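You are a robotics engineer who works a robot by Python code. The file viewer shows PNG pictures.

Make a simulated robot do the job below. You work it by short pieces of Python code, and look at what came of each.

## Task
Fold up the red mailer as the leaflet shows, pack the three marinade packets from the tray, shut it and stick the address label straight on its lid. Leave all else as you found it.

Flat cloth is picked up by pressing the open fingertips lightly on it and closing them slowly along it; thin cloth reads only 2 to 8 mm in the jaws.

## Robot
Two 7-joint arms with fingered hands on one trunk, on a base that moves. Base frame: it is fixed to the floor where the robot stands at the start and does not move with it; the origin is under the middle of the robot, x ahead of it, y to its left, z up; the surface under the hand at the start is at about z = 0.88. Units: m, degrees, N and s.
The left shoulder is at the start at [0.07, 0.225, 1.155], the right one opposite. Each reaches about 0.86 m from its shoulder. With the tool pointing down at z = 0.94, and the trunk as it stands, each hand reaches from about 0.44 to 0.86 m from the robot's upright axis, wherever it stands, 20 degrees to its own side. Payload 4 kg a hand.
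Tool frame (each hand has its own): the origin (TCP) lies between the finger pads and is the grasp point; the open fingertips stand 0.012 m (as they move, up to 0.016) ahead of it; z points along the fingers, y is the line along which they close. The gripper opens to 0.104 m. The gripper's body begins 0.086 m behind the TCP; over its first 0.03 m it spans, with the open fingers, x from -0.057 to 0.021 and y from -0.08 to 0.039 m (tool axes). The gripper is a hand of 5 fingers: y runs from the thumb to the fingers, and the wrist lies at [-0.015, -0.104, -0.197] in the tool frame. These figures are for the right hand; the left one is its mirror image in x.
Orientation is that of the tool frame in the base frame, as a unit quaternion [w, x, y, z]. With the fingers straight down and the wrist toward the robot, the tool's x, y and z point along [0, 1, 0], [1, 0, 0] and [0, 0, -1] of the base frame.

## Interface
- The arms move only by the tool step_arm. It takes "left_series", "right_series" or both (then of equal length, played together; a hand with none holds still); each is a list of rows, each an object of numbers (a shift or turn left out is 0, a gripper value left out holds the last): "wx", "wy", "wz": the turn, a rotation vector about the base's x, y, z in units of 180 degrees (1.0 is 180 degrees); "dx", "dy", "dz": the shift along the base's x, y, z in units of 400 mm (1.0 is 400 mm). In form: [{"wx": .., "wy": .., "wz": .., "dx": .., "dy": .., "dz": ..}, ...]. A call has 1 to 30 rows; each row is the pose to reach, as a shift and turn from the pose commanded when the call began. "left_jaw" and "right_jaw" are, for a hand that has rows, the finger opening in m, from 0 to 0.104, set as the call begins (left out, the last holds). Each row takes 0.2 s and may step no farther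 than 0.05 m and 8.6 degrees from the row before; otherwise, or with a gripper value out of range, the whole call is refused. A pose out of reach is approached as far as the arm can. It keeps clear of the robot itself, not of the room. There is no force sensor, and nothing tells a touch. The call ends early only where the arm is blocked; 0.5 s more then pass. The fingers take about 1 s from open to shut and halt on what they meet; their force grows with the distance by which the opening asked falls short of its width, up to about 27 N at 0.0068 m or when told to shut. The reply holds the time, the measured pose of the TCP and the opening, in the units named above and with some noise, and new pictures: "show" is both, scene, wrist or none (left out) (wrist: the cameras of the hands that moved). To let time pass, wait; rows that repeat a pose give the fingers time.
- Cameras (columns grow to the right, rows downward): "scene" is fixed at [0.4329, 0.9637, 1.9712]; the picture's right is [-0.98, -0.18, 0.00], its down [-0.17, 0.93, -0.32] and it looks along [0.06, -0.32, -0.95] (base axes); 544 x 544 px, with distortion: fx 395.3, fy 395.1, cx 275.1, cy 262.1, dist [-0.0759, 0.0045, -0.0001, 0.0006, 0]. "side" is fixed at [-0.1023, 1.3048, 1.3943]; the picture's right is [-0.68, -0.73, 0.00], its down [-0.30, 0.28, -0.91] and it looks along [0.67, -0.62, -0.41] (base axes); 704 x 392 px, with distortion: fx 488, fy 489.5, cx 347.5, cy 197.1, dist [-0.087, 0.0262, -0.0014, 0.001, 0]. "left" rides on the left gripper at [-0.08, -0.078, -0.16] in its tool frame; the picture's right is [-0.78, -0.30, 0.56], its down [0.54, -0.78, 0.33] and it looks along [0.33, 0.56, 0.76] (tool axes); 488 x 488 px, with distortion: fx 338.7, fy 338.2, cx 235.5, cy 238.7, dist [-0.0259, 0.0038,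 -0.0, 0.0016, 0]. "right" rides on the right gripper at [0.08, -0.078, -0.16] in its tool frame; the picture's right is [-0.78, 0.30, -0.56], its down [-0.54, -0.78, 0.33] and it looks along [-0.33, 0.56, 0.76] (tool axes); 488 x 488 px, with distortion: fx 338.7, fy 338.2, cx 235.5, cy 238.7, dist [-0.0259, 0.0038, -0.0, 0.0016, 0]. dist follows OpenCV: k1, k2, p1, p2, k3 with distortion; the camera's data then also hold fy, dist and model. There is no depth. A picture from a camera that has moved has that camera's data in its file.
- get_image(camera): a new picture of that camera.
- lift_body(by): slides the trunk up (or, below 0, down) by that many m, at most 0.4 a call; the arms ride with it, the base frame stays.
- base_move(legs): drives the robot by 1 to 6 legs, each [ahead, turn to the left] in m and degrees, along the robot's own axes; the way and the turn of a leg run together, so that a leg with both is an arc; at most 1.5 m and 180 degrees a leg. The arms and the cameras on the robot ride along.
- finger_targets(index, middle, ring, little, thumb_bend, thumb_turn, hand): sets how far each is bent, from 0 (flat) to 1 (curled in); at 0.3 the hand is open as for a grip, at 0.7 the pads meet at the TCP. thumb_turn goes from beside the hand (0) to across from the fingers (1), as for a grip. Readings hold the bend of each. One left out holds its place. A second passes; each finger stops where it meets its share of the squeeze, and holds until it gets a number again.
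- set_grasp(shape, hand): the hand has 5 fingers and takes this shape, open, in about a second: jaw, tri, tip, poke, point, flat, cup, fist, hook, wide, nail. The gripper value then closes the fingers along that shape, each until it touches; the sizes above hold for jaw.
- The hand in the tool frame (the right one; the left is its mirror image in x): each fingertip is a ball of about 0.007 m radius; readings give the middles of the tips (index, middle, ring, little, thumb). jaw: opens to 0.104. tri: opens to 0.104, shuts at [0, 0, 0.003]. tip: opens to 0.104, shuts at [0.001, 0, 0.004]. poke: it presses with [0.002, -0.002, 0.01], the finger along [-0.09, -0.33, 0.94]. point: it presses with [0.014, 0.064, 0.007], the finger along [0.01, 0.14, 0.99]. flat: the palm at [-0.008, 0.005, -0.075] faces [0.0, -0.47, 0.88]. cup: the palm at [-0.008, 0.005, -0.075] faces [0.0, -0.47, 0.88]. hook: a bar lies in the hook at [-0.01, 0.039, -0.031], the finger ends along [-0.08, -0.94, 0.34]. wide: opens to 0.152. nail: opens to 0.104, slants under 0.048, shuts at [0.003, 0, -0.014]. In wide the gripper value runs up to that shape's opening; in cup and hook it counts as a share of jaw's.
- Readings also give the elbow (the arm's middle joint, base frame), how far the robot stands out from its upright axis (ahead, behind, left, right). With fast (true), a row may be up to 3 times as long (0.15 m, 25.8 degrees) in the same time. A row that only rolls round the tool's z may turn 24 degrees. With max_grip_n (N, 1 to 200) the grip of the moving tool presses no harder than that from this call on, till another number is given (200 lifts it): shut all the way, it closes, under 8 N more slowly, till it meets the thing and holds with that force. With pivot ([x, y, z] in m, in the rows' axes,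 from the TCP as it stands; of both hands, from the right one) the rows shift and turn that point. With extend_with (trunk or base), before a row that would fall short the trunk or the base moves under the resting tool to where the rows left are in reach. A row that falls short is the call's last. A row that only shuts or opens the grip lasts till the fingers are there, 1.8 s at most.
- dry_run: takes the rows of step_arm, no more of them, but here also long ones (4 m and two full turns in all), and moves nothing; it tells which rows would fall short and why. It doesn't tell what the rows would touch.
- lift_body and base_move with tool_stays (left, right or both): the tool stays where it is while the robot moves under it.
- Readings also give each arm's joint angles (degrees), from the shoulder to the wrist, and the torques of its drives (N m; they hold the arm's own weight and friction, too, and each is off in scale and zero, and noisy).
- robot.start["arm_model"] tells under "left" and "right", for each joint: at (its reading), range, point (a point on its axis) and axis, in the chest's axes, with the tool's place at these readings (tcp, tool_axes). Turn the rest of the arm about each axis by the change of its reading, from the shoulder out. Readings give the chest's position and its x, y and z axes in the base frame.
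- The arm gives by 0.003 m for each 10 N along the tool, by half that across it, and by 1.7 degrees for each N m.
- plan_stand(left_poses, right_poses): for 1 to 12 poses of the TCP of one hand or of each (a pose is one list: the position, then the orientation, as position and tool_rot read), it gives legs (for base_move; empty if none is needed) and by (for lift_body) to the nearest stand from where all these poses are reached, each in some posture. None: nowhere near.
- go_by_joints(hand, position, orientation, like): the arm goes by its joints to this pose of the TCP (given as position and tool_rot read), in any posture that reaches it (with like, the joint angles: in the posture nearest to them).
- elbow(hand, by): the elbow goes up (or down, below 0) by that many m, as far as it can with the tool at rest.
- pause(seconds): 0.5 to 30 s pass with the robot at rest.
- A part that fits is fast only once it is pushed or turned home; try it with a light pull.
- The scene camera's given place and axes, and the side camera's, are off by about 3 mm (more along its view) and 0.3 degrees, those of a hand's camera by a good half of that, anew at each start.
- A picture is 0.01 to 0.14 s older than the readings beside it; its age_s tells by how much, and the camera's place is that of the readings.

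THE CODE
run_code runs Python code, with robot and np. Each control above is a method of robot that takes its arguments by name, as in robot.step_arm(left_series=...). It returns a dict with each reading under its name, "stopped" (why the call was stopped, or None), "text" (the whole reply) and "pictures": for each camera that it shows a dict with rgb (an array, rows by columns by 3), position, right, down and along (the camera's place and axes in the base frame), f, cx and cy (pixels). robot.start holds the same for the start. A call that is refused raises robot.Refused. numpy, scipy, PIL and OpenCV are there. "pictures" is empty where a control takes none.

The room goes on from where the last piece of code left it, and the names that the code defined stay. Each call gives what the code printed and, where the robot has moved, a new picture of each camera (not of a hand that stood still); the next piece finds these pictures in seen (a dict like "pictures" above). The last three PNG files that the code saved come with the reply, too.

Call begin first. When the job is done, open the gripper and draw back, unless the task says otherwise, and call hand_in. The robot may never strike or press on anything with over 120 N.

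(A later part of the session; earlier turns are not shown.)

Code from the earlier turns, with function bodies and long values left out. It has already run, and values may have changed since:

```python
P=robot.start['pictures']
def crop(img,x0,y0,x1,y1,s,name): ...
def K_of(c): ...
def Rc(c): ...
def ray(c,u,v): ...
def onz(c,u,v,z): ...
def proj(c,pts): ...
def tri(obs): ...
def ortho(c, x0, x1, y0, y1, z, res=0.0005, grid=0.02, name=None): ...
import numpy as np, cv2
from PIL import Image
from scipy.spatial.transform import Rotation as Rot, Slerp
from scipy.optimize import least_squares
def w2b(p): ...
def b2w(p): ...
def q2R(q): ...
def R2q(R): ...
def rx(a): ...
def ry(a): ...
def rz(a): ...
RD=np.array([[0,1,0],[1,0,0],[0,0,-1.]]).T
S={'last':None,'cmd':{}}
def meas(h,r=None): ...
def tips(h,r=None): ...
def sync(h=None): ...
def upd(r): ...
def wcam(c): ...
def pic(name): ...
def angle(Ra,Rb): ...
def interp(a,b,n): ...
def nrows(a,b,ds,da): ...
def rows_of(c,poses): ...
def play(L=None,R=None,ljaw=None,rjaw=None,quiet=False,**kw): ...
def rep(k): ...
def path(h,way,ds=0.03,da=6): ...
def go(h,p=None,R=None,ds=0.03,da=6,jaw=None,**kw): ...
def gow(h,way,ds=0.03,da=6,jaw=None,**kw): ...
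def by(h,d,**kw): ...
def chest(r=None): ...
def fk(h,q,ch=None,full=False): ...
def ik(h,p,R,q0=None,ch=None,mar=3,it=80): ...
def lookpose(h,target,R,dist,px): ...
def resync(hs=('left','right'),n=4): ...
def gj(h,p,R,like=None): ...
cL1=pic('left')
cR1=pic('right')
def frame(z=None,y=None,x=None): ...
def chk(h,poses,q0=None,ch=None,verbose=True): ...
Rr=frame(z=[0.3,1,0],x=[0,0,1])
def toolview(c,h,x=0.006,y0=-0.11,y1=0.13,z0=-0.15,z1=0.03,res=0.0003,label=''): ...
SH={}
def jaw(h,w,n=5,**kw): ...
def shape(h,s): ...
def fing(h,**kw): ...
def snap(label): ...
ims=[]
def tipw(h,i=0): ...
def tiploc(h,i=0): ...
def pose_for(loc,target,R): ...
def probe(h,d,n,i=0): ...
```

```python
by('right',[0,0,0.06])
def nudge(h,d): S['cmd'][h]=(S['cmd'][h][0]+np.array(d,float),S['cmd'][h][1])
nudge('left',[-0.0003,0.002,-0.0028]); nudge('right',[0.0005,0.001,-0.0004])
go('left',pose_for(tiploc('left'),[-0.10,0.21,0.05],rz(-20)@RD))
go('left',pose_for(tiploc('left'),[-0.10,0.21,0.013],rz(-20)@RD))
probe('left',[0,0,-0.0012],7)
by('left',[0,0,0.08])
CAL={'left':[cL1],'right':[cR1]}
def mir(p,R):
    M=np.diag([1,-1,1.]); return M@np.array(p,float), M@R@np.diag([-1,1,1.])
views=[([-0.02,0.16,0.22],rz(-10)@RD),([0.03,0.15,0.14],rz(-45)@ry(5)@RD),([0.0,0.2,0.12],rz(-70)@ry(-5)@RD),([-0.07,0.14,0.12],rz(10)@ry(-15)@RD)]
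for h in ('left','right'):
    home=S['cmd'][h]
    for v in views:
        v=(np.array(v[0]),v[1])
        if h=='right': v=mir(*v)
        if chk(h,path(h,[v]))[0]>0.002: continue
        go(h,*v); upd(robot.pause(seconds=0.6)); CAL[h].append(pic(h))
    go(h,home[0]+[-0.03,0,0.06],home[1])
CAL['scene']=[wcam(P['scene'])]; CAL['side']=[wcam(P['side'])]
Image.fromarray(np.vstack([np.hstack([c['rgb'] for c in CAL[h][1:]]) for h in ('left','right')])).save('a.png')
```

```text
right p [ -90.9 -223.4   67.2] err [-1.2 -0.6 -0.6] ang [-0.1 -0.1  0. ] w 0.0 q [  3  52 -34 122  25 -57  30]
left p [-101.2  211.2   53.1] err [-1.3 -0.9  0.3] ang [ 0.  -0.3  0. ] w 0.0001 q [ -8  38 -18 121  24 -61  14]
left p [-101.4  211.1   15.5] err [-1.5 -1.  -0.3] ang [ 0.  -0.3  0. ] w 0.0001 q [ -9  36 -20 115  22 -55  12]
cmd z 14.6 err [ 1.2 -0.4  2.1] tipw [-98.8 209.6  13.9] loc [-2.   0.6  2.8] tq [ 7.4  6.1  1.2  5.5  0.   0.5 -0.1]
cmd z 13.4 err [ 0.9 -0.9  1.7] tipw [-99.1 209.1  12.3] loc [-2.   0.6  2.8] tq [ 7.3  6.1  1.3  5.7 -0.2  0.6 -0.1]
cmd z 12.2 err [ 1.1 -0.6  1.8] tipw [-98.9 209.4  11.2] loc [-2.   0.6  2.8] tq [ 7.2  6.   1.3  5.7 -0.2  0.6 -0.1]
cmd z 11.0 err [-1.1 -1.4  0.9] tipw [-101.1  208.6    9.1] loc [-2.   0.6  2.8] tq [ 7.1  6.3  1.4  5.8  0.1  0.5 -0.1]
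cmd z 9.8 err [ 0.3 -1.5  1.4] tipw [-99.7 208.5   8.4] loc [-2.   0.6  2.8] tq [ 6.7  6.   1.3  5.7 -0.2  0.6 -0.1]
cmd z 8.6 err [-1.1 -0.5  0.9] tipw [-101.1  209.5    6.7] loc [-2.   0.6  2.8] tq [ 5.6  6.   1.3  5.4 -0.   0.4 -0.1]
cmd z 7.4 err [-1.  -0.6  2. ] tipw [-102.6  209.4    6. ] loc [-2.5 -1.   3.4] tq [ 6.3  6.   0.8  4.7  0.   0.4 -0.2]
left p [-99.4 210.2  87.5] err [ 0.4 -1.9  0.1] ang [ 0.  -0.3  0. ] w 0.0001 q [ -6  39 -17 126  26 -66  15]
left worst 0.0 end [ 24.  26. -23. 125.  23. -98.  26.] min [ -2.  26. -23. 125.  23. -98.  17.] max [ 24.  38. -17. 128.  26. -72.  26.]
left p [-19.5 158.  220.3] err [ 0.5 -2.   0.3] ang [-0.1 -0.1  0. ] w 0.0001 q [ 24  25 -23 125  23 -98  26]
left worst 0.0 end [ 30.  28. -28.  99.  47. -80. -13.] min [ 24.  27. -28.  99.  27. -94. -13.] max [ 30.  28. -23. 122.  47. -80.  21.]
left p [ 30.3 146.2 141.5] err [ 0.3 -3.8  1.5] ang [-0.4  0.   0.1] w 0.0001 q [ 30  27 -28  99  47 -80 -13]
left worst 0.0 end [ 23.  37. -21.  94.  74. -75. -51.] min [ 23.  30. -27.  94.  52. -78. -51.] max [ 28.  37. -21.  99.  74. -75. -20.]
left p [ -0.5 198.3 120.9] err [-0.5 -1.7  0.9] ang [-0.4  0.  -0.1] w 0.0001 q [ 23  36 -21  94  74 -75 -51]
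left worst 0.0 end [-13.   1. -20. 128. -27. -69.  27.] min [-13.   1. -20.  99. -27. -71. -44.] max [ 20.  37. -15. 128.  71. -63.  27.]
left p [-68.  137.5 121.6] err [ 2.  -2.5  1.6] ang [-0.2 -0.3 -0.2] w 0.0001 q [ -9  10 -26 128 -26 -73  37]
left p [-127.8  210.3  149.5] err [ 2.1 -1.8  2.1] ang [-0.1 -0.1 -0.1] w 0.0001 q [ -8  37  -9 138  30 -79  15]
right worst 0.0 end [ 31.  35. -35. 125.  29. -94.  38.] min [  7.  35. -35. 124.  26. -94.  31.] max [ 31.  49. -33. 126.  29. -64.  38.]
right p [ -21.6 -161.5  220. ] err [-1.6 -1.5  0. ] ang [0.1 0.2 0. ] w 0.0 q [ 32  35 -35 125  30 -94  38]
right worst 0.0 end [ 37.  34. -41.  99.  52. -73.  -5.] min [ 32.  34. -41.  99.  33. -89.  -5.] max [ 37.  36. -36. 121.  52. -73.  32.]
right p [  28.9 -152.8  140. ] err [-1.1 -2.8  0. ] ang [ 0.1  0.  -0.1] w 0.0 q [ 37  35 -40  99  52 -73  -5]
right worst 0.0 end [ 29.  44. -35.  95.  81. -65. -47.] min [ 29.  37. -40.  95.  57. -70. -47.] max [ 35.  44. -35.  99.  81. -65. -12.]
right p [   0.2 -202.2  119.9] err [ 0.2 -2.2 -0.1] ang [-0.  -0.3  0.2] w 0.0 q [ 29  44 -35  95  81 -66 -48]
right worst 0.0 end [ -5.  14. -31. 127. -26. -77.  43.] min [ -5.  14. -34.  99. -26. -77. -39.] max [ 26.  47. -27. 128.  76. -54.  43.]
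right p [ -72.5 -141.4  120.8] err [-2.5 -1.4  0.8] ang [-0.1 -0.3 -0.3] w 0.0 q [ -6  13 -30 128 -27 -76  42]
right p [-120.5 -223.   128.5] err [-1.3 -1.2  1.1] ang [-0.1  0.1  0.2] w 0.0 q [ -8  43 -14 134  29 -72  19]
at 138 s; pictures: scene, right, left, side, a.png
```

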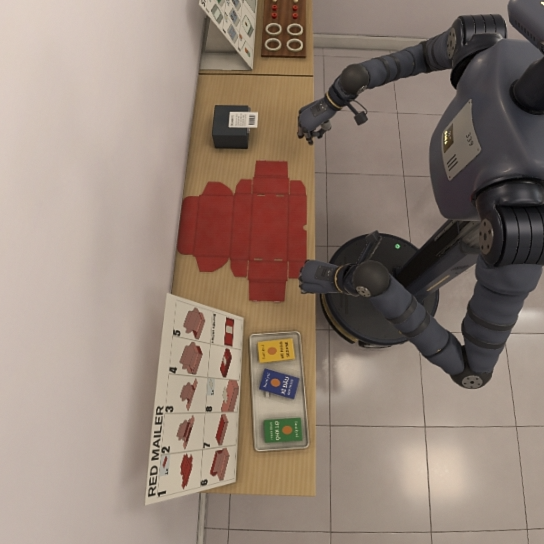

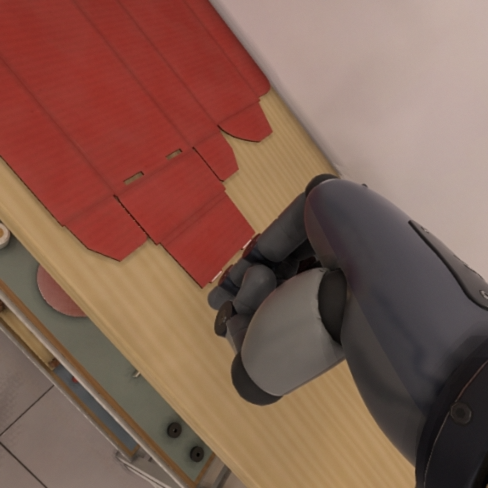

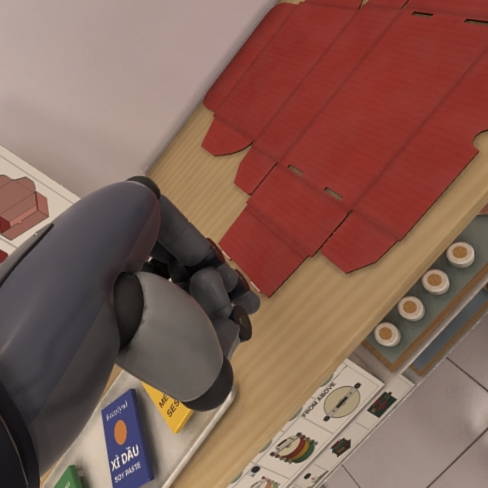

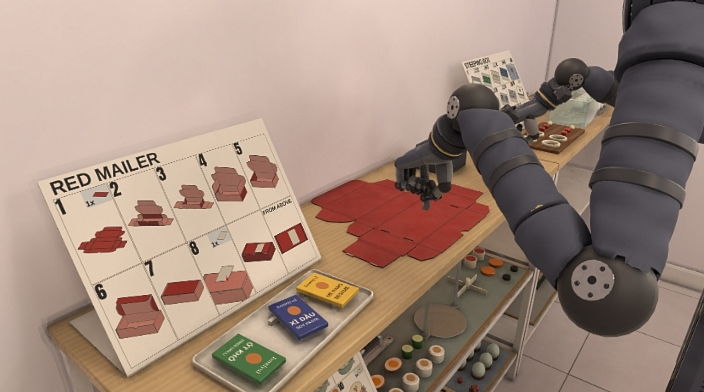

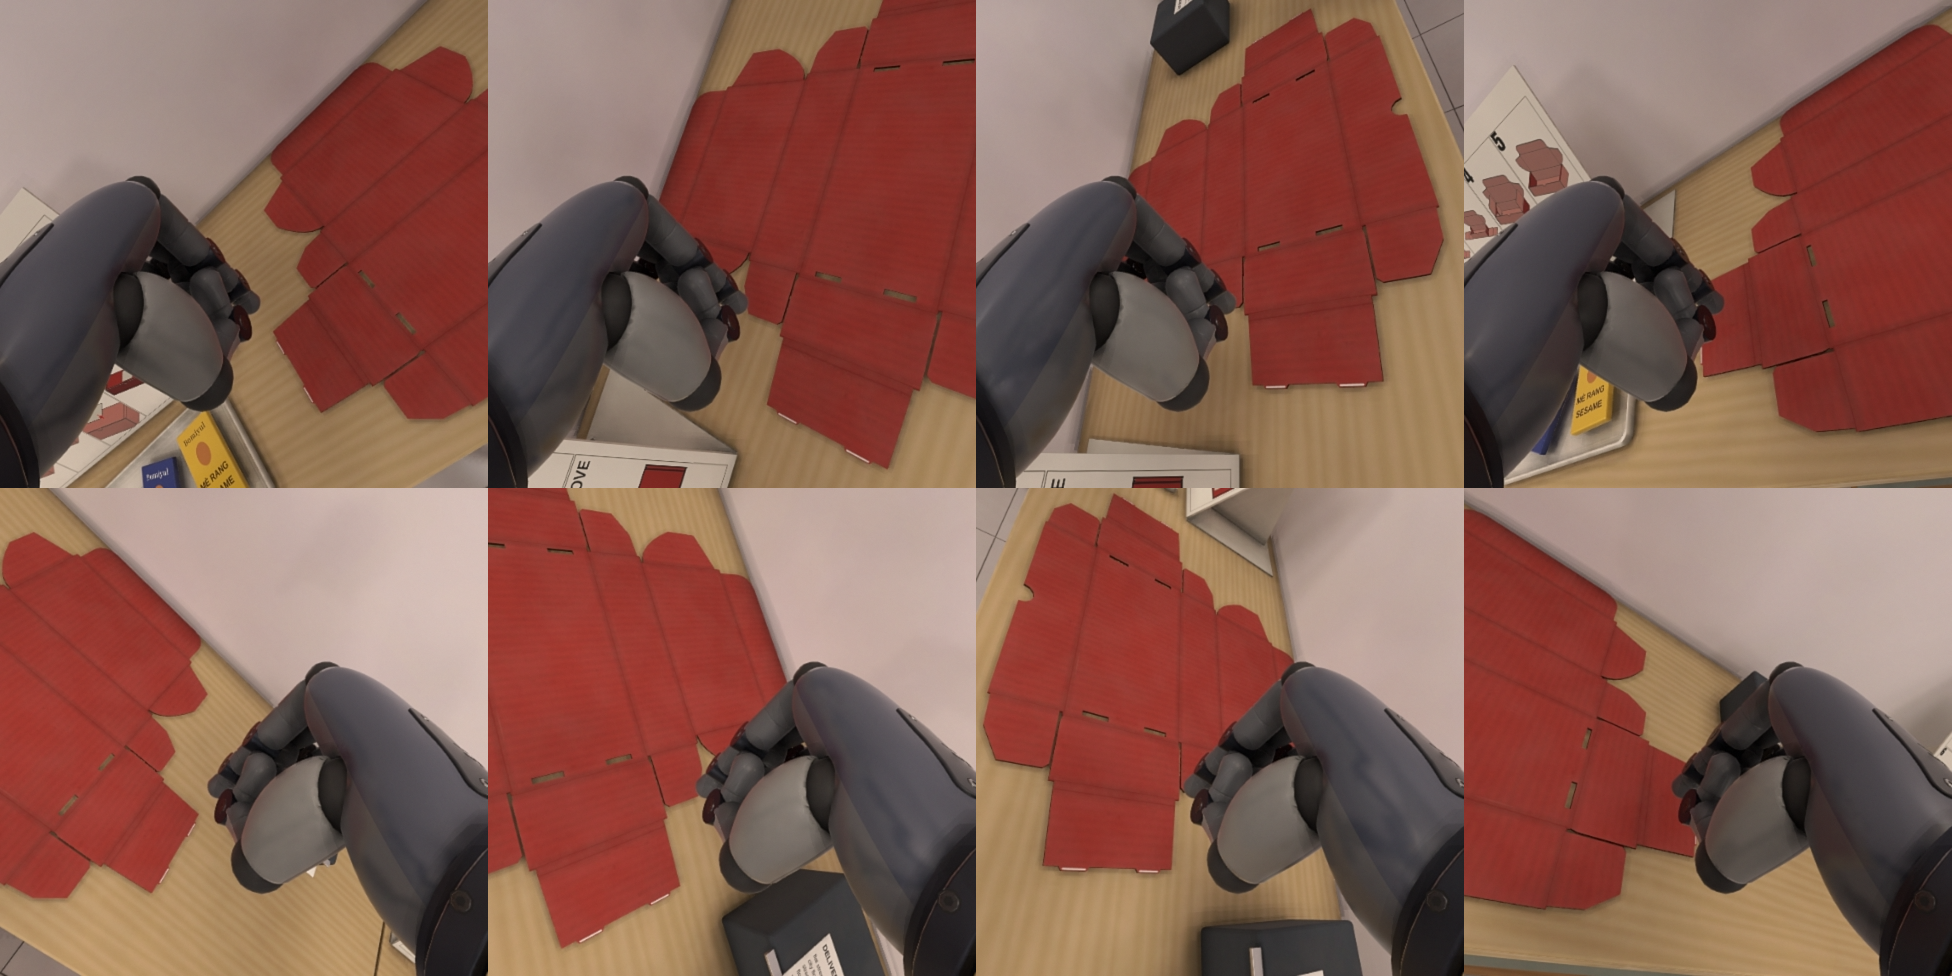

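```python
lib2=r'''
from scipy.ndimage import map_coordinates, gaussian_filter
TK=0.0016
DIM=dict(a=57.,b=113.,e=110.,hf=57.,hb=58.,el=53.,hs=58.5,sp=6.5,hi=55.,lid=110.,lw=103.,dl=47.,tl=50.,tw=98.,so=58.5,si=55.,si2=52.)
def panels(D=None):
    D=D or DIM; a,b,e=D['a'],D['b'],D['e']; Pn={}
    # name: parent, hinge point, axis, polygon, flags of free edges (edge i: from vertex i to i+1)
    Pn['base']=(None,None,None,[(-a,-b),(a,-b),(a,b),(-a,b)],[0,0,0,0])
    f=-a-D['hf']
    Pn['F']=('base',(-a,0),(0,1,0),[(-a,-e),(-a,e),(f,e),(f,11),(f+8,8),(f+11,0),(f+8,-8),(f,-11),(f,-e)],[0,0,1,0,0,0,0,1,0])
    k=a+D['hb']
    Pn['B']=('base',(a,0),(0,-1,0),[(a,-e),(k,-e),(k,e),(a,e)],[0,0,0,0])
    l=k+D['lid']; lw=D['lw']
    Pn['LID']=('B',(k,0),(0,-1,0),[(k,-lw),(l,-lw),(l,lw),(k,lw)],[0,0,0,0])
    t=l+D['tl']; tw=D['tw']
    Pn['T']=('LID',(l,0),(0,-1,0),[(l,-tw),(t-22,-tw+1),(t-7,-tw+6),(t,-tw+20),(t,tw-20),(t-7,tw-6),(t-22,tw-1),(l,tw)],[1,0,0,1,0,0,1,0])
    for s,n in ((1,'L'),(-1,'R')):
        ax=(s,0,0); E=e+D['el']
        for sg,w in ((-1,'F'),(1,'B')):
            Pn[w+n]=(w,(0,s*e),ax,[(sg*(a+3),s*e),(sg*(a+3),s*(E-3)),(sg*(a+6),s*E),(sg*(a+40),s*E),(sg*(a+54),s*(e+27)),(sg*(a+55.5),s*e)],[2,0,1,1,1,0])
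        h1=b+D['hs']; h2=h1+D['sp']; h3=h2+D['hi']; so,si,si2=D['so'],D['si'],D['si2']
        Pn['S'+n]=('base',(0,s*b),ax,[(-so,s*b),(-so,s*h1),(so,s*h1),(so,s*b)],[2,0,2,0])
        Pn['P'+n]=('S'+n,(0,s*h1),ax,[(-si,s*h1),(-si,s*h2),(si,s*h2),(si,s*h1)],[2,0,2,0])
        Pn['I'+n]=('P'+n,(0,s*h2),ax,[(-si,s*h2),(-si2,s*h3),(-42,s*h3),(-40,s*(h3+2.5)),(-20,s*(h3+2.5)),(-18,s*h3),(18,s*h3),(20,s*(h3+2.5)),(40,s*(h3+2.5)),(42,s*h3),(si2,s*h3),(si,s*h2)],[1,1,0,0,0,1,0,0,0,1,1,0])
        dl=D['dl']
        Pn['D'+n]=('LID',(0,s*lw),ax,[(k+2,s*lw),(k+6,s*(lw+13)),(k+15,s*(lw+26)),(k+30,s*(lw+38)),(k+48,s*(lw+dl)),(k+86,s*(lw+dl)),(k+102,s*lw)],[2,2,2,2,1,1,0])
    return Pn
HN=['F','B','LID','T','FL','FR','BL','BR','SL','SR','PL','PR','IL','IR','DL','DR']
def frames(st,Pn):
    Rb=rz(st.get('yaw',0))@ry(st.get('pitch',0))@rx(st.get('roll',0)); tb=np.array([st['u'],st['v'],st.get('z',0)+TK*500])/1000
    Fr={'base':(Rb,tb)}
    def get(n):
        if n in Fr: return Fr[n]
        par,hp,ax=Pn[n][:3]; Rp,tp=get(par); h=np.array([hp[0],hp[1],0])/1000
        a=np.array(ax,float); th=np.radians(st.get(n,0)); Kk=np.array([[0,-a[2],a[1]],[a[2],0,-a[0]],[-a[1],a[0],0]])
        Ri=np.eye(3)+np.sin(th)*Kk+(1-np.cos(th))*Kk@Kk
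        Fr[n]=(Rp@Ri,tp+Rp@(h-Ri@h)); return Fr[n]
    for n in Pn: get(n)
    return Fr
def bpt(st,n,u,v,z=0):
    R,t=frames(st,panels())[n]; return R@np.array([u,v,z])/1000+t
def polys(st,D=None):
    Pn=panels(D); Fr=frames(st,Pn)
    return {n:np.c_[np.array(Pn[n][3],float),np.zeros(len(Pn[n][3]))]/1000@Fr[n][0].T+Fr[n][1] for n in Pn}
COR={}
def corr(c,x):
    d=dict(c); R=Rc(c); U,_,Vt=np.linalg.svd(R); R=U@Vt
    d['position']=np.array(c['position'])+R.T@np.array(x[:3])/1000
    R2=Rot.from_rotvec(np.radians(x[3:6])).as_matrix()@R
    d['right'],d['down'],d['along']=R2; return d
def cpic(name): return corr(pic(name),COR[name]) if name in COR else pic(name)
def cseen(name): return corr(wcam(seen[name]),COR[name])
def overlay(c,st,s=2,box=None,col=(0,255,0),names=None,gamma=0.8):
    H,W=c['rgb'].shape[:2]; x0,y0,x1,y1=box or (0,0,W,H)
    im=np.array(Image.fromarray(c['rgb'][y0:y1,x0:x1]).resize((int((x1-x0)*s),int((y1-y0)*s)),Image.LANCZOS))
    im=(255*(im/255.)**gamma).astype(np.uint8)
    if st is None: return im
    for n,pl in polys(st).items():
        if names and n not in names: continue
        pl=np.vstack([pl,pl[:1]]); pts=np.vstack([np.linspace(pl[i],pl[i+1],6) for i in range(len(pl)-1)])
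        q=(pts-c['position'])@Rc(c).T; ok=(q[:,2]>0.03)&(np.hypot(q[:,0],q[:,1])<1.3*q[:,2])
        uv=(proj(c,pts)+0.5-[x0,y0])*s-0.5
        for i in range(len(uv)-1):
            if ok[i] and ok[i+1]: cv2.line(im,tuple(int(v) for v in uv[i]*16),tuple(int(v) for v in uv[i+1]*16),col,1,cv2.LINE_AA,4)
    return im
def save(im,name): Image.fromarray(im).save(name)
'''
open('lib2.py','w').write(lib2); exec(lib2)
def edge_samples(Pn,kinds=(1,),step=5):
    out=[]
    for n in Pn:
        poly=np.array(Pn[n][3],float); cen=poly.mean(0)
        for i,fl in enumerate(Pn[n][4]):
            if fl in kinds:
                out.append((n,i))
    return out
def sample_pts(st,D,idx,zoff):
    Pn=panels(D); Fr=frames(st,Pn); A=[];Bq=[]
    for n,i,ts in idx:
        poly=np.array(Pn[n][3],float); p0,p1=poly[i],poly[(i+1)%len(poly)]
        area=np.sum(poly[:,0]*np.roll(poly[:,1],-1)-poly[:,1]*np.roll(poly[:,0],-1))
        d=(p1-p0)/np.linalg.norm(p1-p0); nn=np.array([d[1],-d[0]])*np.sign(area)
        pp=p0+np.outer(ts,p1-p0); R,t=Fr[n]
        A.append(np.c_[pp,np.full(len(ts),zoff)]/1000@R.T+t)
        Bq.append(np.tile(np.r_[R@np.r_[d,0],R@np.r_[nn,0]],(len(ts),1)))
    return np.vstack(A),np.vstack(Bq)
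Pn=panels(); idx=[]
for n,i in edge_samples(Pn):
    poly=np.array(Pn[n][3],float); Ln=np.linalg.norm(poly[i]-poly[(i+1)%len(poly)]); k=max(2,int(Ln/6))
    idx.append((n,i,np.linspace(0.2,0.8,k) if Ln<60 else np.linspace(0.08,0.92,k)))
views_=[(nm,c) for nm in CAL for c in CAL[nm]]
red=[gaussian_filter(c['rgb'][...,0].astype(float)-c['rgb'][...,1],0.5) for nm,c in views_]
dimk=['a','b','hf','hb','el','hi','lid','dl','tl','tw','si2','si']
angk=['F','B','LID','T','FL','FR','BL','BR','SL','SR','IL','IR','DL','DR']
def unpack(x):
    st=dict(u=x[0],v=x[1],yaw=x[2]); D=dict(DIM); k=3
    for n in dimk: D[n]=DIM[n]+x[k]; k+=1
    D['e']=D['b']-3
    for n in angk: st[n]=x[k]; k+=1
    co={}
    for nm in CAL: co[nm]=x[k:k+6]; k+=6
    return st,D,co
x=np.zeros(3+len(dimk)+len(angk)+24); x[0]=-4; x[1]=-1
sig=np.r_[50,50,10,[1.5]*len(dimk),[2]*len(angk),([1.8]*3+[0.2]*3)*2,([3,3,5]+[0.3]*3)*2]
for it,rad in enumerate((7,4,3,2.5)):
    st,D,co=unpack(x); A,Bq=sample_pts(st,D,idx,TK*500); obs=[]
    for (nm,c0),rd in zip(views_,red):
        c=corr(c0,co[nm]); uv=proj(c,A); tg=proj(c,A+Bq[:,:3]*0.001)-uv; no=proj(c,A+Bq[:,3:]*0.001)-uv
        nr=np.c_[tg[:,1],-tg[:,0]]; nr/=np.linalg.norm(nr,axis=1)[:,None]; nr*=np.sign((nr*no).sum(1))[:,None]
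        q=(A-c['position'])@Rc(c).T
        ss=np.arange(-rad-2,rad+2.01,0.25); pp=uv[:,None,:]+ss[None,:,None]*nr[:,None,:]
        pr_=map_coordinates(rd,[pp[...,1],pp[...,0]],order=1); 
        G=map_coordinates(c0['rgb'][...,0].astype(float),[pp[:,-1,1],pp[:,-1,0]],order=1)
        H,W=rd.shape; ins=(pp[...,0].min(1)>1)&(pp[...,0].max(1)<W-2)&(pp[...,1].min(1)>1)&(pp[...,1].max(1)<H-2)&(np.hypot(q[:,0],q[:,1])<1.2*q[:,2])
        g=-(pr_[:,2:]-pr_[:,:-2]); j=g.argmax(1)+1
        ok=ins&(pr_[:,0]>60)&(pr_[:,-1]<48)&(pr_[:,-1]>18)&(G>90)&(np.abs(ss[j])<rad)
        # half level crossing
        tgt=[]
        for i in np.where(ok)[0]:
            lv=(pr_[i,:4].mean()+pr_[i,-1])/2; jj=np.argmax(pr_[i]<lv); fr=(pr_[i,jj-1]-lv)/(pr_[i,jj-1]-pr_[i,jj]+1e-9)
            tgt.append(uv[i]+nr[i]*(ss[jj-1]+0.25*fr))
        obs.append((np.where(ok)[0],np.array(tgt),nr[ok]))
    def res(x,split=False):
        st,D,co=unpack(x); A,_=sample_pts(st,D,idx,TK*500); out=[]
        for (nm,c0),(ii,tg,nr) in zip(views_,obs):
            out.append(((proj(corr(c0,co[nm]),A[ii])-tg)*nr).sum(1))
        if split: return out
        return np.r_[np.concatenate(out)/1.0,x/sig]
    x=least_squares(res,x,loss='soft_l1').x
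    print(it,[(len(o),round(float(np.sqrt((o**2).mean())),2)) for o in res(x,True)])
st,D,co=unpack(x); print({k:round(v,1) for k,v in st.items()}); print({k:round(v,1) for k,v in D.items()}); print(co)
```

```text
0 [(90, 0.22), (115, 0.47), (96, 0.57), (143, 0.19), (93, 0.18), (91, 0.64), (114, 0.66), (89, 0.42), (141, 0.38), (92, 0.35), (143, 0.42), (177, 0.26)]
1 [(92, 0.21), (115, 0.49), (96, 0.55), (144, 0.17), (87, 0.19), (92, 0.64), (115, 0.65), (95, 0.34), (144, 0.22), (87, 0.36), (176, 0.13), (189, 0.23)]
2 [(92, 0.21), (105, 0.49), (88, 0.57), (144, 0.17), (79, 0.18), (92, 0.65), (116, 0.64), (95, 0.33), (144, 0.21), (77, 0.39), (171, 0.13), (192, 0.21)]
3 [(93, 0.22), (100, 0.49), (77, 0.61), (144, 0.16), (77, 0.18), (92, 0.65), (116, 0.62), (95, 0.33), (144, 0.21), (74, 0.39), (169, 0.12), (194, 0.21)]
{'u': np.float64(-4.8), 'v': np.float64(-1.4), 'yaw': np.float64(-0.2), 'F': np.float64(1.5), 'B': np.float64(1.7), 'LID': np.float64(-1.4), 'T': np.float64(-0.2), 'FL': np.float64(1.7), 'FR': np.float64(0.4), 'BL': np.float64(1.5), 'BR': np.float64(0.3), 'SL': np.float64(2.0), 'SR': np.float64(1.4), 'IL': np.float64(-1.4), 'IR': np.float64(-1.7), 'DL': np.float64(0.4), 'DR': np.float64(-0.9)}
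{'a': np.float64(56.4), 'b': np.float64(113.8), 'e': np.float64(110.8), 'hf': np.float64(57.6), 'hb': np.float64(58.7), 'el': np.float64(53.0), 'hs': 58.5, 'sp': 6.5, 'hi': np.float64(55.2), 'lid': np.float64(109.4), 'lw': 103.0, 'dl': np.float64(47.7), 'tl': np.float64(49.5), 'tw': np.float64(98.3), 'so': 58.5, 'si': np.float64(54.0), 'si2': np.float64(50.9)}
{'left': array([-1.3974,  0.9666, -0.2117, -0.2562, -0.1247, -0.313 ]), 'right': array([ 0.8868,  1.7132, -2.2969,  0.0311, -0.3212, -0.1817]), 'scene': array([  1.2277,   0.2679, -21.4045,  -0.0402,  -0.4763,  -0.5695]), 'side': array([-3.6102, -1.6873, -7.73  , -0.0409, -0.3519, -0.3227])}
at 138 s; pictures: none, as the robot has not moved
```

```python
COR.update({k:np.array(v) for k,v in co.items()}); DIM.update({k:float(v) for k,v in D.items()})
ST={k:0. for k in HN}; ST.update(u=float(st['u']),v=float(st['v']),yaw=float(st['yaw']))
sc=corr(CAL['scene'][0],COR['scene']); sd=corr(CAL['side'][0],COR['side'])
def T2(a,b): 
    p,e=tri([(sc,*a),(sd,*b)]); return (p*1000).round(0),np.round(e,1)
print('leaflet TR',T2((167,293.5),(262,118.5)),'BR',T2((244,317.5),(321,258)),'TL',T2((145.5,505),(38,182)),'BL',T2((236,482),(128,376.5)))
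print('table edge',[(onz(sc,*p,0)*1000).round(0) for p in ((314.3,110),(315,250),(315.6,490))])
crop(sd['rgb'],400,120,490,185,10,'a.png'); crop(sc['rgb'],200,95,270,160,12,'b.png')
lib3=r'''
MCP=np.array([[7,35,-78],[-11,38,-84],[-27,33,-83],[-42,25,-80.]]); LNK=np.array([[47,26,15],[49,29,17],[46,27,16],[37,20,15.]])
def chain3(base,tip,L,side,kk=0.9):
    d=tip-base; dist=np.linalg.norm(d); e1=d/dist; e2=side-e1*np.dot(side,e1); e2/=np.linalg.norm(e2)
    aa=np.linspace(0,2.0,81); X=L[0]+L[1]*np.cos(aa)+L[2]*np.cos(aa*(1+kk)); Y=-L[1]*np.sin(aa)-L[2]*np.sin(aa*(1+kk))
    i=np.argmin(abs(np.hypot(X,Y)-dist)); a=aa[i]; ph=-np.arctan2(Y[i],X[i]); s=min(1.1,dist/np.hypot(X[i],Y[i]))
    p1=base+s*L[0]*(np.cos(ph)*e1+np.sin(ph)*e2); p2=p1+s*L[1]*(np.cos(ph-a)*e1+np.sin(ph-a)*e2)
    return p1,p2
def hand_spheres(h,tp=None):
    tp=np.array(S['last'][h+'_fingertips'] if tp is None else tp,float)*1000
    if h=='left': tp=tp*[-1,1,1]
    out=[]
    def seg(a,b,r0,r1,nm,n):
        for t in np.linspace(0,1,n,endpoint=False): out.append((a+(b-a)*t,r0+(r1-r0)*t,nm))
    for i,nm in enumerate('imrl'):
        d=tp[i]-MCP[i]; side=np.array([0,d[2],-d[1]]); p1,p2=chain3(MCP[i],tp[i],LNK[i],side)
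        seg(MCP[i],p1,9,8.5,nm+'1',5); seg(p1,p2,8.5,8,nm+'2',3); seg(p2,tp[i],8,7,nm+'3',2); out.append((tp[i],7,nm+'T'))
    cm=np.array([8,-26,-95.]); p1,p2=chain3(cm,tp[4],np.array([46,36,21.]),np.array([0.15,-1,0.3]),1.3)
    seg(cm,p1,14,14,'t1',4); seg(p1,p2,11,8,'t2',4); seg(p2,tp[4],8,7,'t3',3); out.append((tp[4],7,'tT'))
    for x in (5,-17,-40):
        seg(np.array([x,22,-86.]),np.array([x*0.6-5,-62,-132.]),16,22,'palm',6)
    seg(np.array([-15,-65,-143.]),np.array([-15,-104,-197.]),36,42,'wr',3); out.append((np.array([-15,-104,-197.]),46,'wr'))
    out.append((np.array([85,-86,-171.]),22,'cam')); seg(np.array([75,-86,-171.]),np.array([15,-80,-160.]),10,10,'cam',4)
    C=np.array([o[0] for o in out])/1000
    if h=='left': C=C*[-1,1,1]
    return C,np.array([o[1] for o in out])/1000,[o[2] for o in out]
def body(h,p,R,tp=None,q=None,ch=None,hs=None):
    C,r,nm=hs or hand_spheres(h,tp); C=p+C@R.T
    if q is not None:
        _,_,pts,_=fk(h,q,ch,True); e=pts[3]; w=pts[5]; s=pts[1]
        C=np.vstack([C,np.linspace(w,e,6),np.linspace(e,s,6)[1:]]); r=np.r_[r,np.linspace(0.045,0.058,6),[0.058]*5]; nm=nm+['fore']*5+['elbow']+['upper']*5
    return C,r,nm
def dpoly(C,pl):
    n=np.cross(pl[1]-pl[0],pl[2]-pl[0])
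    if np.linalg.norm(n)<1e-9: n=np.cross(pl[1]-pl[0],pl[-1]-pl[0])
    n/=np.linalg.norm(n); e1=(pl[1]-pl[0])/np.linalg.norm(pl[1]-pl[0]); e2=np.cross(n,e1)
    P2=(pl-pl[0])@np.c_[e1,e2]; Q=(C-pl[0])@np.c_[e1,e2]; hgt=(C-pl[0])@n
    A=P2; B=np.roll(P2,-1,0); d=B-A; t=np.clip(((Q[:,None]-A)*d).sum(2)/(d*d).sum(1),0,1)
    dd=np.linalg.norm(Q[:,None]-(A+t[...,None]*d),axis=2).min(1)
    cr=((A[:,1]>Q[:,1:2])!=(B[:,1]>Q[:,1:2]))&(Q[:,0:1]<A[:,0]+(Q[:,1:2]-A[:,1])*d[:,0]/(d[:,1]+1e-15))
    dd[cr.sum(1)%2==1]=0
    return np.hypot(dd,hgt)
def dbox(C,lo,hi):
    q=np.maximum(np.array(lo)-C,C-np.array(hi)); return np.linalg.norm(np.maximum(q,0),axis=1)+np.minimum(q.max(1),0)
ENV={'table':([-0.137,-1.5,-0.04],[0.28,0.725,0]),'wall':([0.285,-2,-1],[1,2,2]),'disp':([0.085,-0.405,0],[0.21,-0.29,0.07]),'label':([0.06,-0.39,0.05],[0.1,-0.32,0.075]),'tray':([-0.125,0.312,0],[0.045,0.625,0.03])}
LEAF=np.array([[0.06,0.275,0],[0.06,0.705,0],[0.215,0.705,0.27],[0.215,0.275,0.27]])
def clear(h,p,R,st=None,tp=None,q=None,other=None,ch=None,hs=None):
    C,r,nm=body(h,p,R,tp,q,ch,hs); out={}
    def put(k,d): i=d.argmin(); out[k]=(round(float(d[i])*1000,1),nm[i])
    for k,(lo,hi) in ENV.items(): put(k,dbox(C,lo,hi)-r)
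    put('leaf',dpoly(C,LEAF)-r)
    if st is not None:
        for k,pl in polys(st).items(): put(k,dpoly(C,pl)-r-TK/2)
    if other is not None:
        d=np.linalg.norm(C[:,None]-other[0][None],axis=2)-r[:,None]-other[1][None]; i,j=np.unravel_index(d.argmin(),d.shape)
        out['other']=(round(float(d[i,j])*1000,1),nm[i]+'/'+other[2][j])
    return out
def OTH(h): return 'left' if h=='right' else 'right'
def curbody(h): return body(h,*S['cmd'][h],q=S['last'][h+'_joint angles'])
def check(h,poses,sts=None,tp=None,thr=12,other='cur',q0=None,ch=None,each=False):
    q=np.array(q0 if q0 is not None else S['last'][h+'_joint angles'],float); worst=0; best={}; qs=[]
    ob=curbody(OTH(h)) if isinstance(other,str) else other; hs=hand_spheres(h,tp)
    for k,(p,R) in enumerate(poses):
        q,e=ik(h,np.array(p,float),R,q,ch); worst=max(worst,e); qs.append(q)
        s_=sts[k] if isinstance(sts,list) else sts
        c=clear(h,np.array(p,float),R,s_,tp,q,ob,ch,hs)
        if each: print(k,round(e,4),{a:b for a,b in c.items() if b[0]<thr})
        for a,b in c.items():
            if a not in best or b[0]<best[a][0]: best[a]=(b[0],b[1],k)
    print(h,'ik',round(worst,4),'q',np.round(q).astype(int),{a:b for a,b in best.items() if b[0]<(thr if a!='other' else 30)})
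    return worst,best,q
def draw(bodies,st,name,lim=((-0.35,0.3),(-0.4,0.4),(-0.08,0.35))):
    s=900
    def pane(ax):
        (i,si),(j,sj)=ax; W=int((lim[i][1]-lim[i][0])*s); H=int((lim[j][1]-lim[j][0])*s); im=np.full((H,W,3),255,np.uint8)
        f=lambda P: np.c_[((P[:,i]-lim[i][0]) if si>0 else (lim[i][1]-P[:,i]))*s,(lim[j][1]-P[:,j])*s].astype(np.int32)
        for k,(lo,hi) in ENV.items():
            a=f(np.array([lo,hi],float)); cv2.rectangle(im,tuple(map(int,a[0])),tuple(map(int,a[1])),(150,150,100),1)
        cv2.polylines(im,[f(LEAF)],True,(0,150,0),1)
        for b,col in zip(bodies,((0,0,255),(0,130,130),(130,0,130),(90,90,90))):
            for c,r in zip(f(b[0]),b[1]): cv2.circle(im,tuple(map(int,c)),int(r*s),col,1)
        for pl in polys(st).values(): cv2.polylines(im,[f(pl)],True,(220,0,0),1,cv2.LINE_AA)
        return im
    a=pane(((1,-1),(0,1))); b=pane(((1,-1),(2,1))); c=pane(((0,1),(2,1)))
    H=max(a.shape[0],b.shape[0]+c.shape[0]); out=np.full((H,a.shape[1]+b.shape[1],3),230,np.uint8)
    out[:a.shape[0],:a.shape[1]]=a; out[:b.shape[0],a.shape[1]:]=b; out[b.shape[0]:b.shape[0]+c.shape[0],a.shape[1]:a.shape[1]+c.shape[1]]=c
    save(out,name)
'''
open('lib3.py','w').write(lib3); exec(lib3)
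ims=[]
for lab in ('jaw50','nail45','poke','point','f0.15','f1.00'):
    tp,_,c,(p,R)=SH[lab]; c=corr(c,COR['left']); C,r,nm=body('right',p,R,tp); im=overlay(c,None,s=2.2,box=(220,70,488,350))
    uv=(proj(c,C)-[220,70])*2.2
    for a,rr,cc,n in zip(uv,r,C,nm):
        if n not in('wr','cam'): cv2.circle(im,tuple(map(int,a)),int(rr/np.linalg.norm(cc-c['position'])*338*2.2*1.1),(0,255,0),1)
    ims.append(im)
save(np.vstack([np.hstack(ims[:3]),np.hstack(ims[3:])]),'c.png')
```

```text
leaflet TR (array([208., 285., 268.]), array([1. , 1.1])) BR (array([ 57., 285.,   6.]), array([0.1, 0.2])) TL (array([208., 706., 269.]), array([0.7, 0.9])) BL (array([ 57., 707.,   7.]), array([0.5, 0.9]))
table edge [array([-149., -449.,    0.]), array([-146.,   73.,    0.]), array([-144.,  724.,    0.])]
at 138 s; pictures: a.png, b.png, c.png
```

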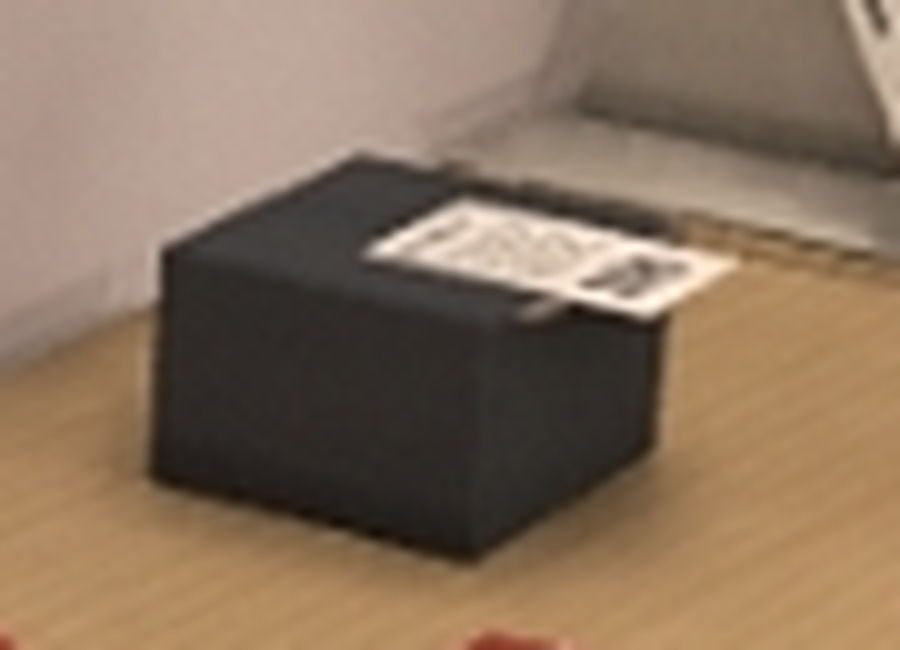

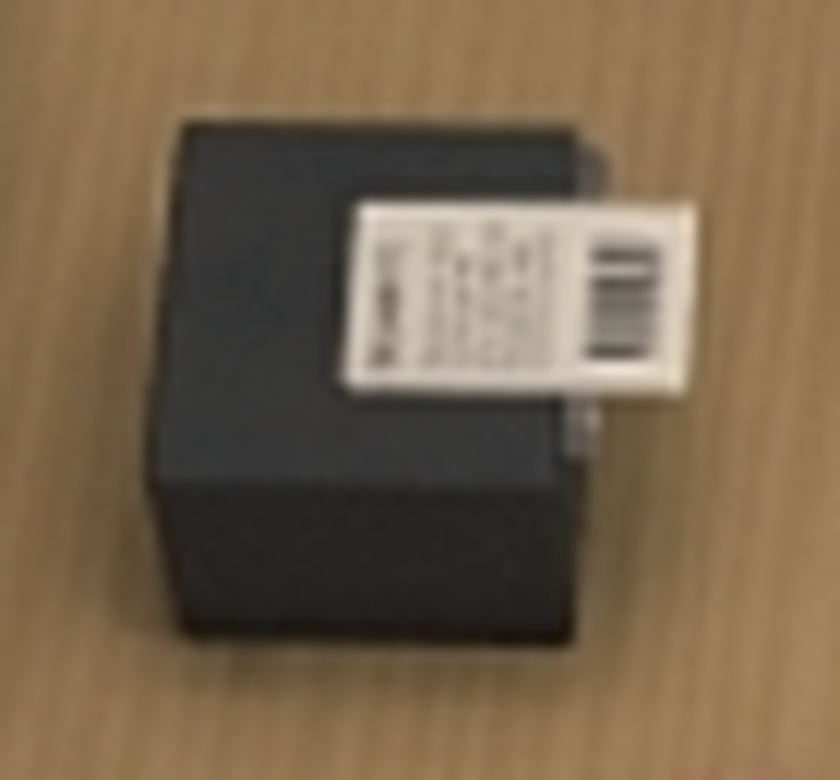

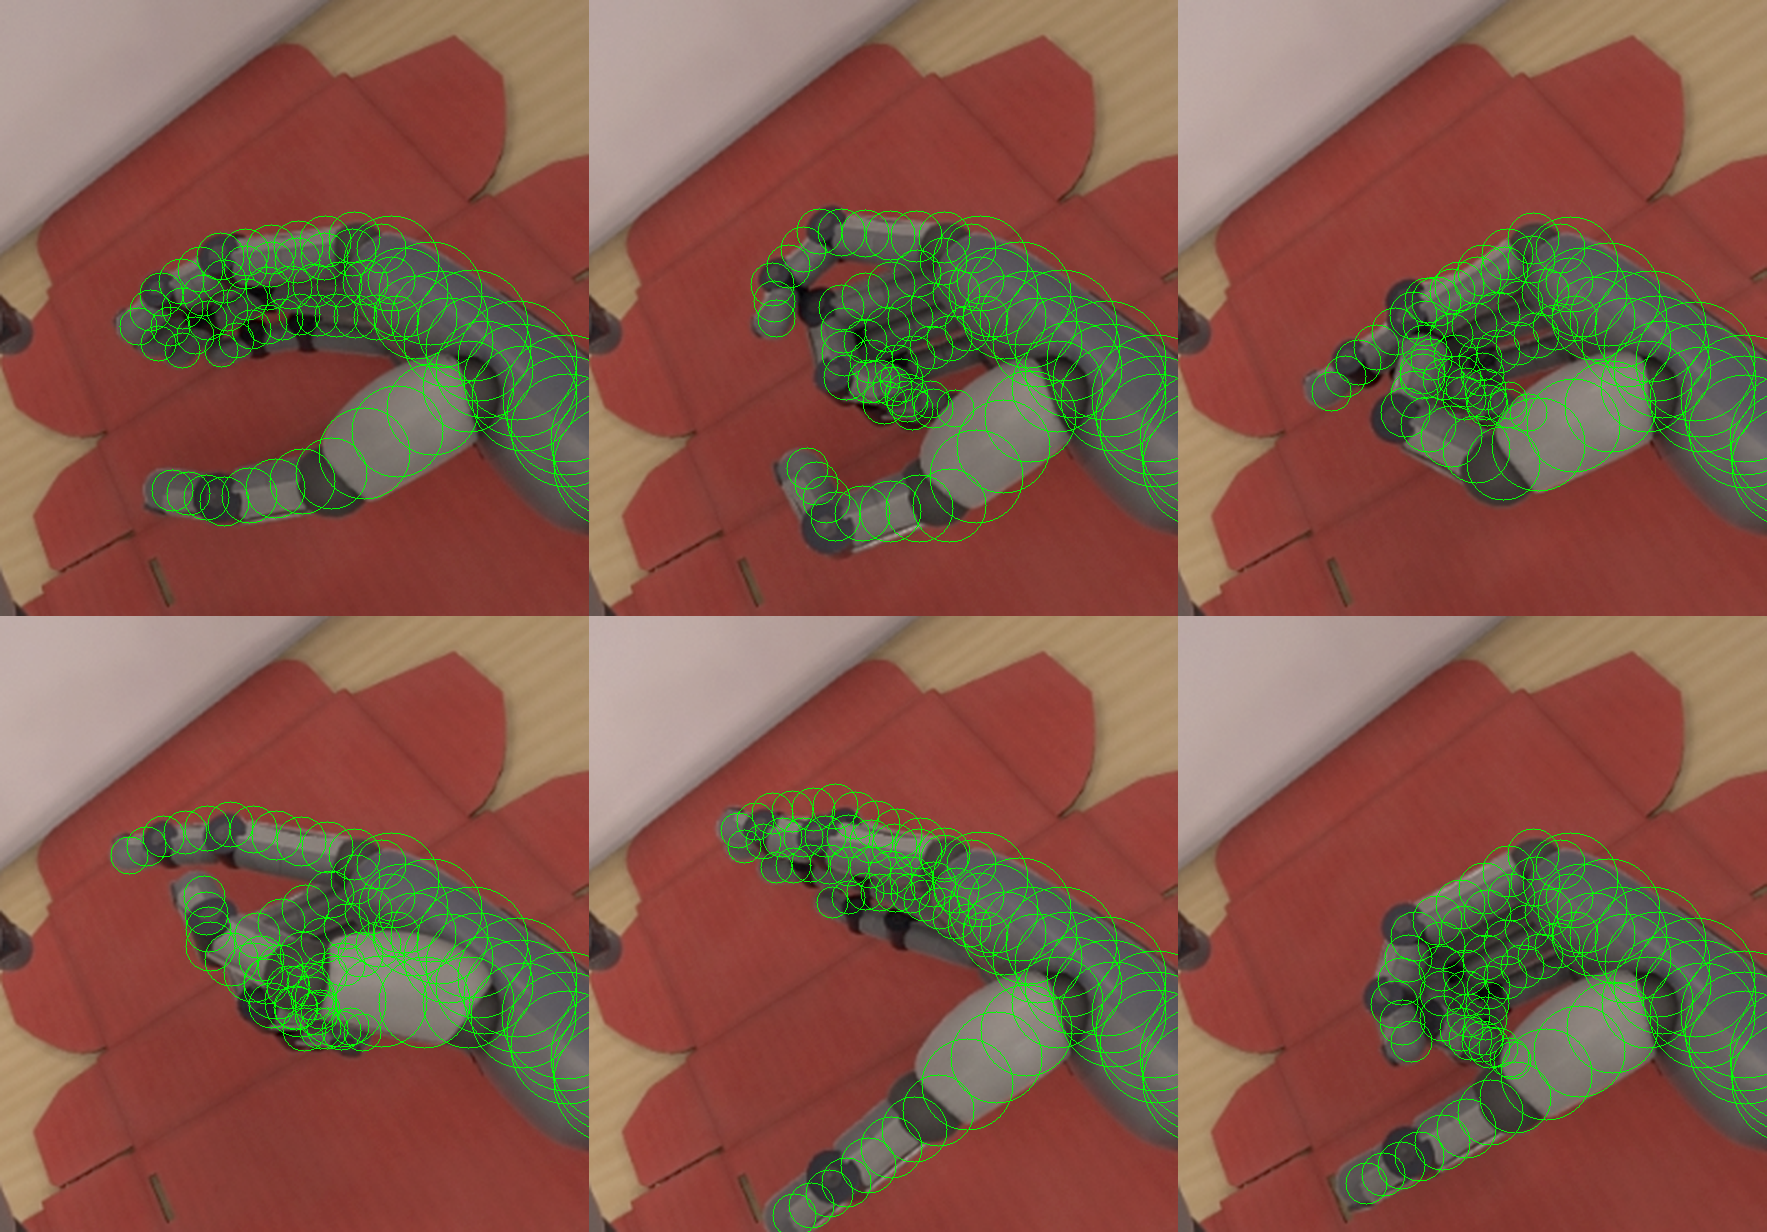

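```python
MCP[3]=[-42,15,-85]; MCP[2]=[-27,28,-84]
def TC(a,b): return T2(((a[0]+.5)/12+199.5,(a[1]+.5)/12+94.5),((b[0]+.5)/10+399.5,(b[1]+.5)/10+119.5))
for a,b in (((148,480),(163,250)),((565,485),(482,325)),((183,123),(360,155)),((345,388),(368,255)),((688,392),(648,318)),((697,205),(742,263)),((358,203),(465,200))): print(TC(a,b))
ENV['table']=([-0.146,-1.5,-0.04],[0.28,0.725,0]); LEAF[:,1]=[0.283,0.707,0.707,0.283]; LEAF[:,0]=[0.054,0.054,0.208,0.208]
by('left',[0.03,0,0.12],quiet=True); by('right',[0.03,0,0.14],quiet=True)
upd(robot.lift_body(by=-0.10)); resync(n=1); print(chest()[0])
def both(Lw,Rw,ds=0.03,da=6,**kw):
    cl,cr=S['cmd']['left'],S['cmd']['right']; L=[];R=[]
    for a,b in zip(Lw,Rw):
        a=(cl[0] if a[0] is None else np.array(a[0],float),cl[1] if a[1] is None else a[1]); b=(cr[0] if b[0] is None else np.array(b[0],float),cr[1] if b[1] is None else b[1])
        n=max(nrows(cl,a,ds,da),nrows(cr,b,ds,da)); L+=interp(cl,a,n); R+=interp(cr,b,n); cl,cr=a,b
    return play(L=L,R=R,**kw)
Rl=rz(-15)@RD; Rr=rz(15)@RD
pl=pose_for(tiploc('left'),[0.025,0.09,0.02],Rl); pr=pose_for(tiploc('right'),[0.025,-0.092,0.02],Rr)
check('left',path('left',[(pl,Rl)]),ST,other=body('right',pr,Rr)); check('right',path('right',[(pr,Rr)]),ST,other=body('left',pl,Rl))
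```

```text
(array([ 183., -280.,   74.]), array([0.1, 0.1]))
(array([  75., -278.,   75.]), array([0.9, 1. ]))
(array([ 184., -398.,   75.]), array([0., 0.]))
(array([ 133., -311.,   75.]), array([0.1, 0.1]))
(array([  43., -311.,   75.]), array([0.1, 0.2]))
(array([  43., -372.,   76.]), array([0.1, 0.1]))
(array([ 133., -370.,   77.]), array([0.1, 0.2]))
left [-0.0992  0.2084  0.1685] sd [0. 0. 0.]
right [-0.0915 -0.2243  0.1667] sd [0. 0. 0.]
[-0.513  -0.005   0.3941]
left ik 0.0 q [ 24  18 -34 105  15 -80  24] {'base': (11.4, 'iT', 7), 'other': (21.5, 'cam/cam', 7)}
right ik 0.0 q [ 26  20 -38 105  16 -79  27] {'base': (11.4, 'iT', 7), 'other': (21.5, 'cam/cam', 7)}
at 143 s; pictures: scene, right, left, side
```

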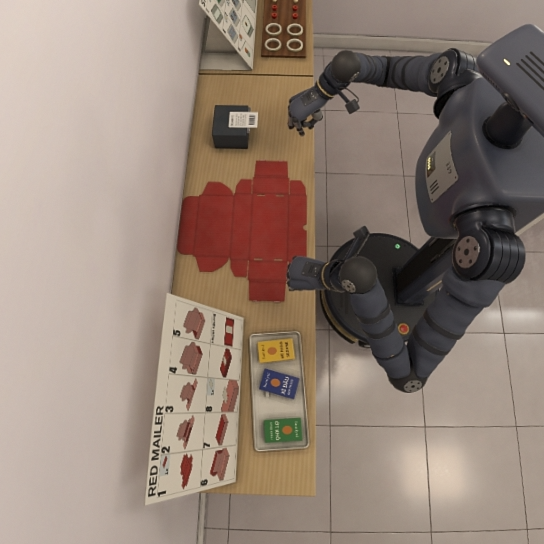

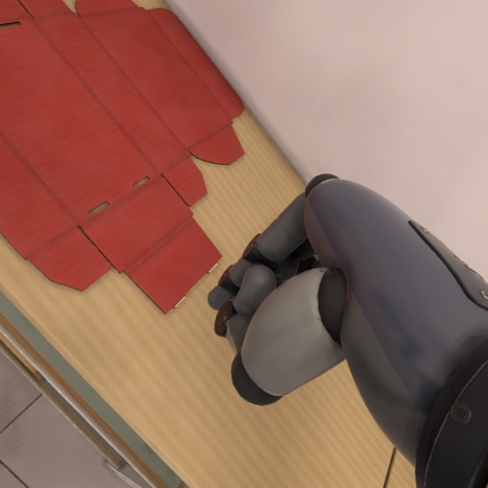

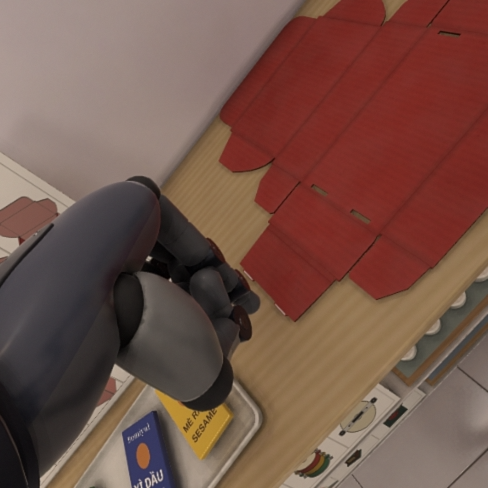

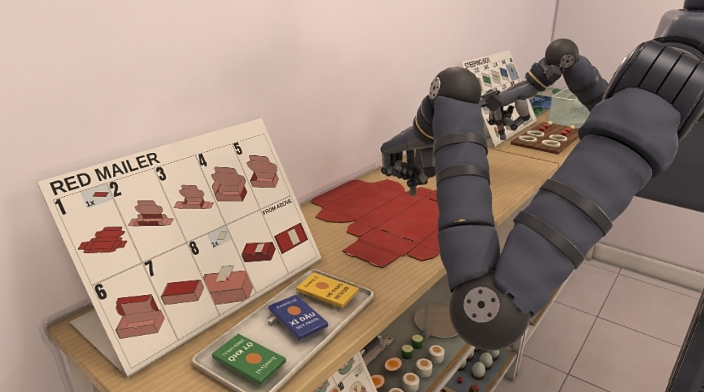

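```python
ENV['disp']=([0.068,-0.40,0],[0.186,-0.277,0.077]); ENV['label']=([0.042,-0.373,0.072],[0.1,-0.31,0.078])
def tq(h): return np.array(S['last'][h+'_joint torques'])
def fixoff(h,gain=1.0):
    e=meas(h)[0]-S['cmd'][h][0]; nudge(h,e*gain); return e
def info(h,i=0): print(h,'tip',(tipw(h,i)*1000).round(1),'loc',(tiploc(h,i)*1000).round(1),'err',((meas(h)[0]-S['cmd'][h][0])*1000).round(1),'tq',tq(h).round(2))
Rl=rz(-25)@RD; Rr=rz(25)@RD
pl=pose_for(tiploc('left'),[0.025,0.09,0.02],Rl); pr=pose_for(tiploc('right'),[0.025,-0.092,0.02],Rr)
both([(pl,Rl)],[(pr,Rr)])
both([(pl-[0,0,0.006],Rl)],[(pr-[0,0,0.006],Rr)]); fixoff('left'); fixoff('right'); info('left'); info('right')
both([(pl-[0,0,0.014],Rl)],[(pr-[0,0,0.014],Rr)],ds=0.004); info('left'); info('right')
d=np.array([-0.03,0,-0.014])
both([(pl+d,Rl)],[(pr+d,Rr)],ds=0.006); info('left'); info('right')
```

```text
left p [25.6 91.4 21.6] err [-0.1  0.1 -1.1] ang [ 0.2 -0.1 -0. ] w 0.0001 q [ 25  20 -34 104  23 -76  14]
right p [ 24.6 -93.4  24.8] err [-0.7  0.3  1.4] ang [-0.1 -0.1 -0.2] w 0.0 q [ 27  22 -37 105  24 -76  17]
left p [25.1 91.6 15.8] err [-0.6  0.2 -0.9] ang [ 0.1 -0.1 -0. ] w 0.0001 q [ 24  20 -34 104  23 -75  14]
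right p [ 26.2 -93.4  18.6] err [0.9 0.3 1.2] ang [-0.  -0.3 -0.2] w 0.0 q [ 26  22 -37 104  24 -75  17]
left tip [24.4 90.2 13.1] loc [-1.5 -0.1  2.7] err [0. 0. 0.] tq [14.81  2.74  1.58  5.33 -0.19  0.61 -0.12]
right tip [ 25.9 -91.7  15.2] loc [1.7 0.4 3.4] err [0. 0. 0.] tq [11.99 -1.45  3.32  6.83 -0.59  0.55  0.18]
left p [28.  90.5 14. ] err [ 2.3 -0.8  5.3] ang [-0.2 -0.3  0.1] w 0.0001 q [ 24  20 -34 103  23 -74  13]
right p [ 24.7 -93.8  13.4] err [-0.7 -0.1  4. ] ang [ 0.  -0.6 -0.2] w 0.0 q [ 26  22 -37 104  23 -74  17]
left tip [25.4 88.3 11.9] loc [-3.1 -1.4  2.1] err [ 2.3 -0.8  5.3] tq [10.72  3.57  0.47  2.91 -0.04 -0.21 -0.28]
right tip [ 24.4 -92.1  10. ] loc [1.7 0.4 3.4] err [-0.7 -0.1  4. ] tq [ 8.52  0.13  1.5   5.36 -0.18 -0.33  0.21]
left p [-1.2 91.8 14.8] err [3.1 0.5 6.1] ang [-0.2 -0.8  0.2] w 0.0001 q [ 20  22 -33 110  22 -76  15]
right p [ -3.2 -93.1  13.7] err [1.4 0.6 4.3] ang [ 0.2 -0.9 -0.3] w 0.0 q [ 22  24 -37 110  22 -75  19]
left tip [ 2.7 88.9  9.5] loc [-1.   4.7  5.4] err [3.1 0.5 6.1] tq [ 7.67  3.44 -0.63  1.9   0.65 -0.88 -0.29]
right tip [ -3.5 -91.4  10.3] loc [1.7 0.4 3.4] err [1.4 0.6 4.3] tq [ 7.11  0.7   0.9   4.73  0.06 -0.81  0.13]
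at 149 s; pictures: scene, right, left, side
```

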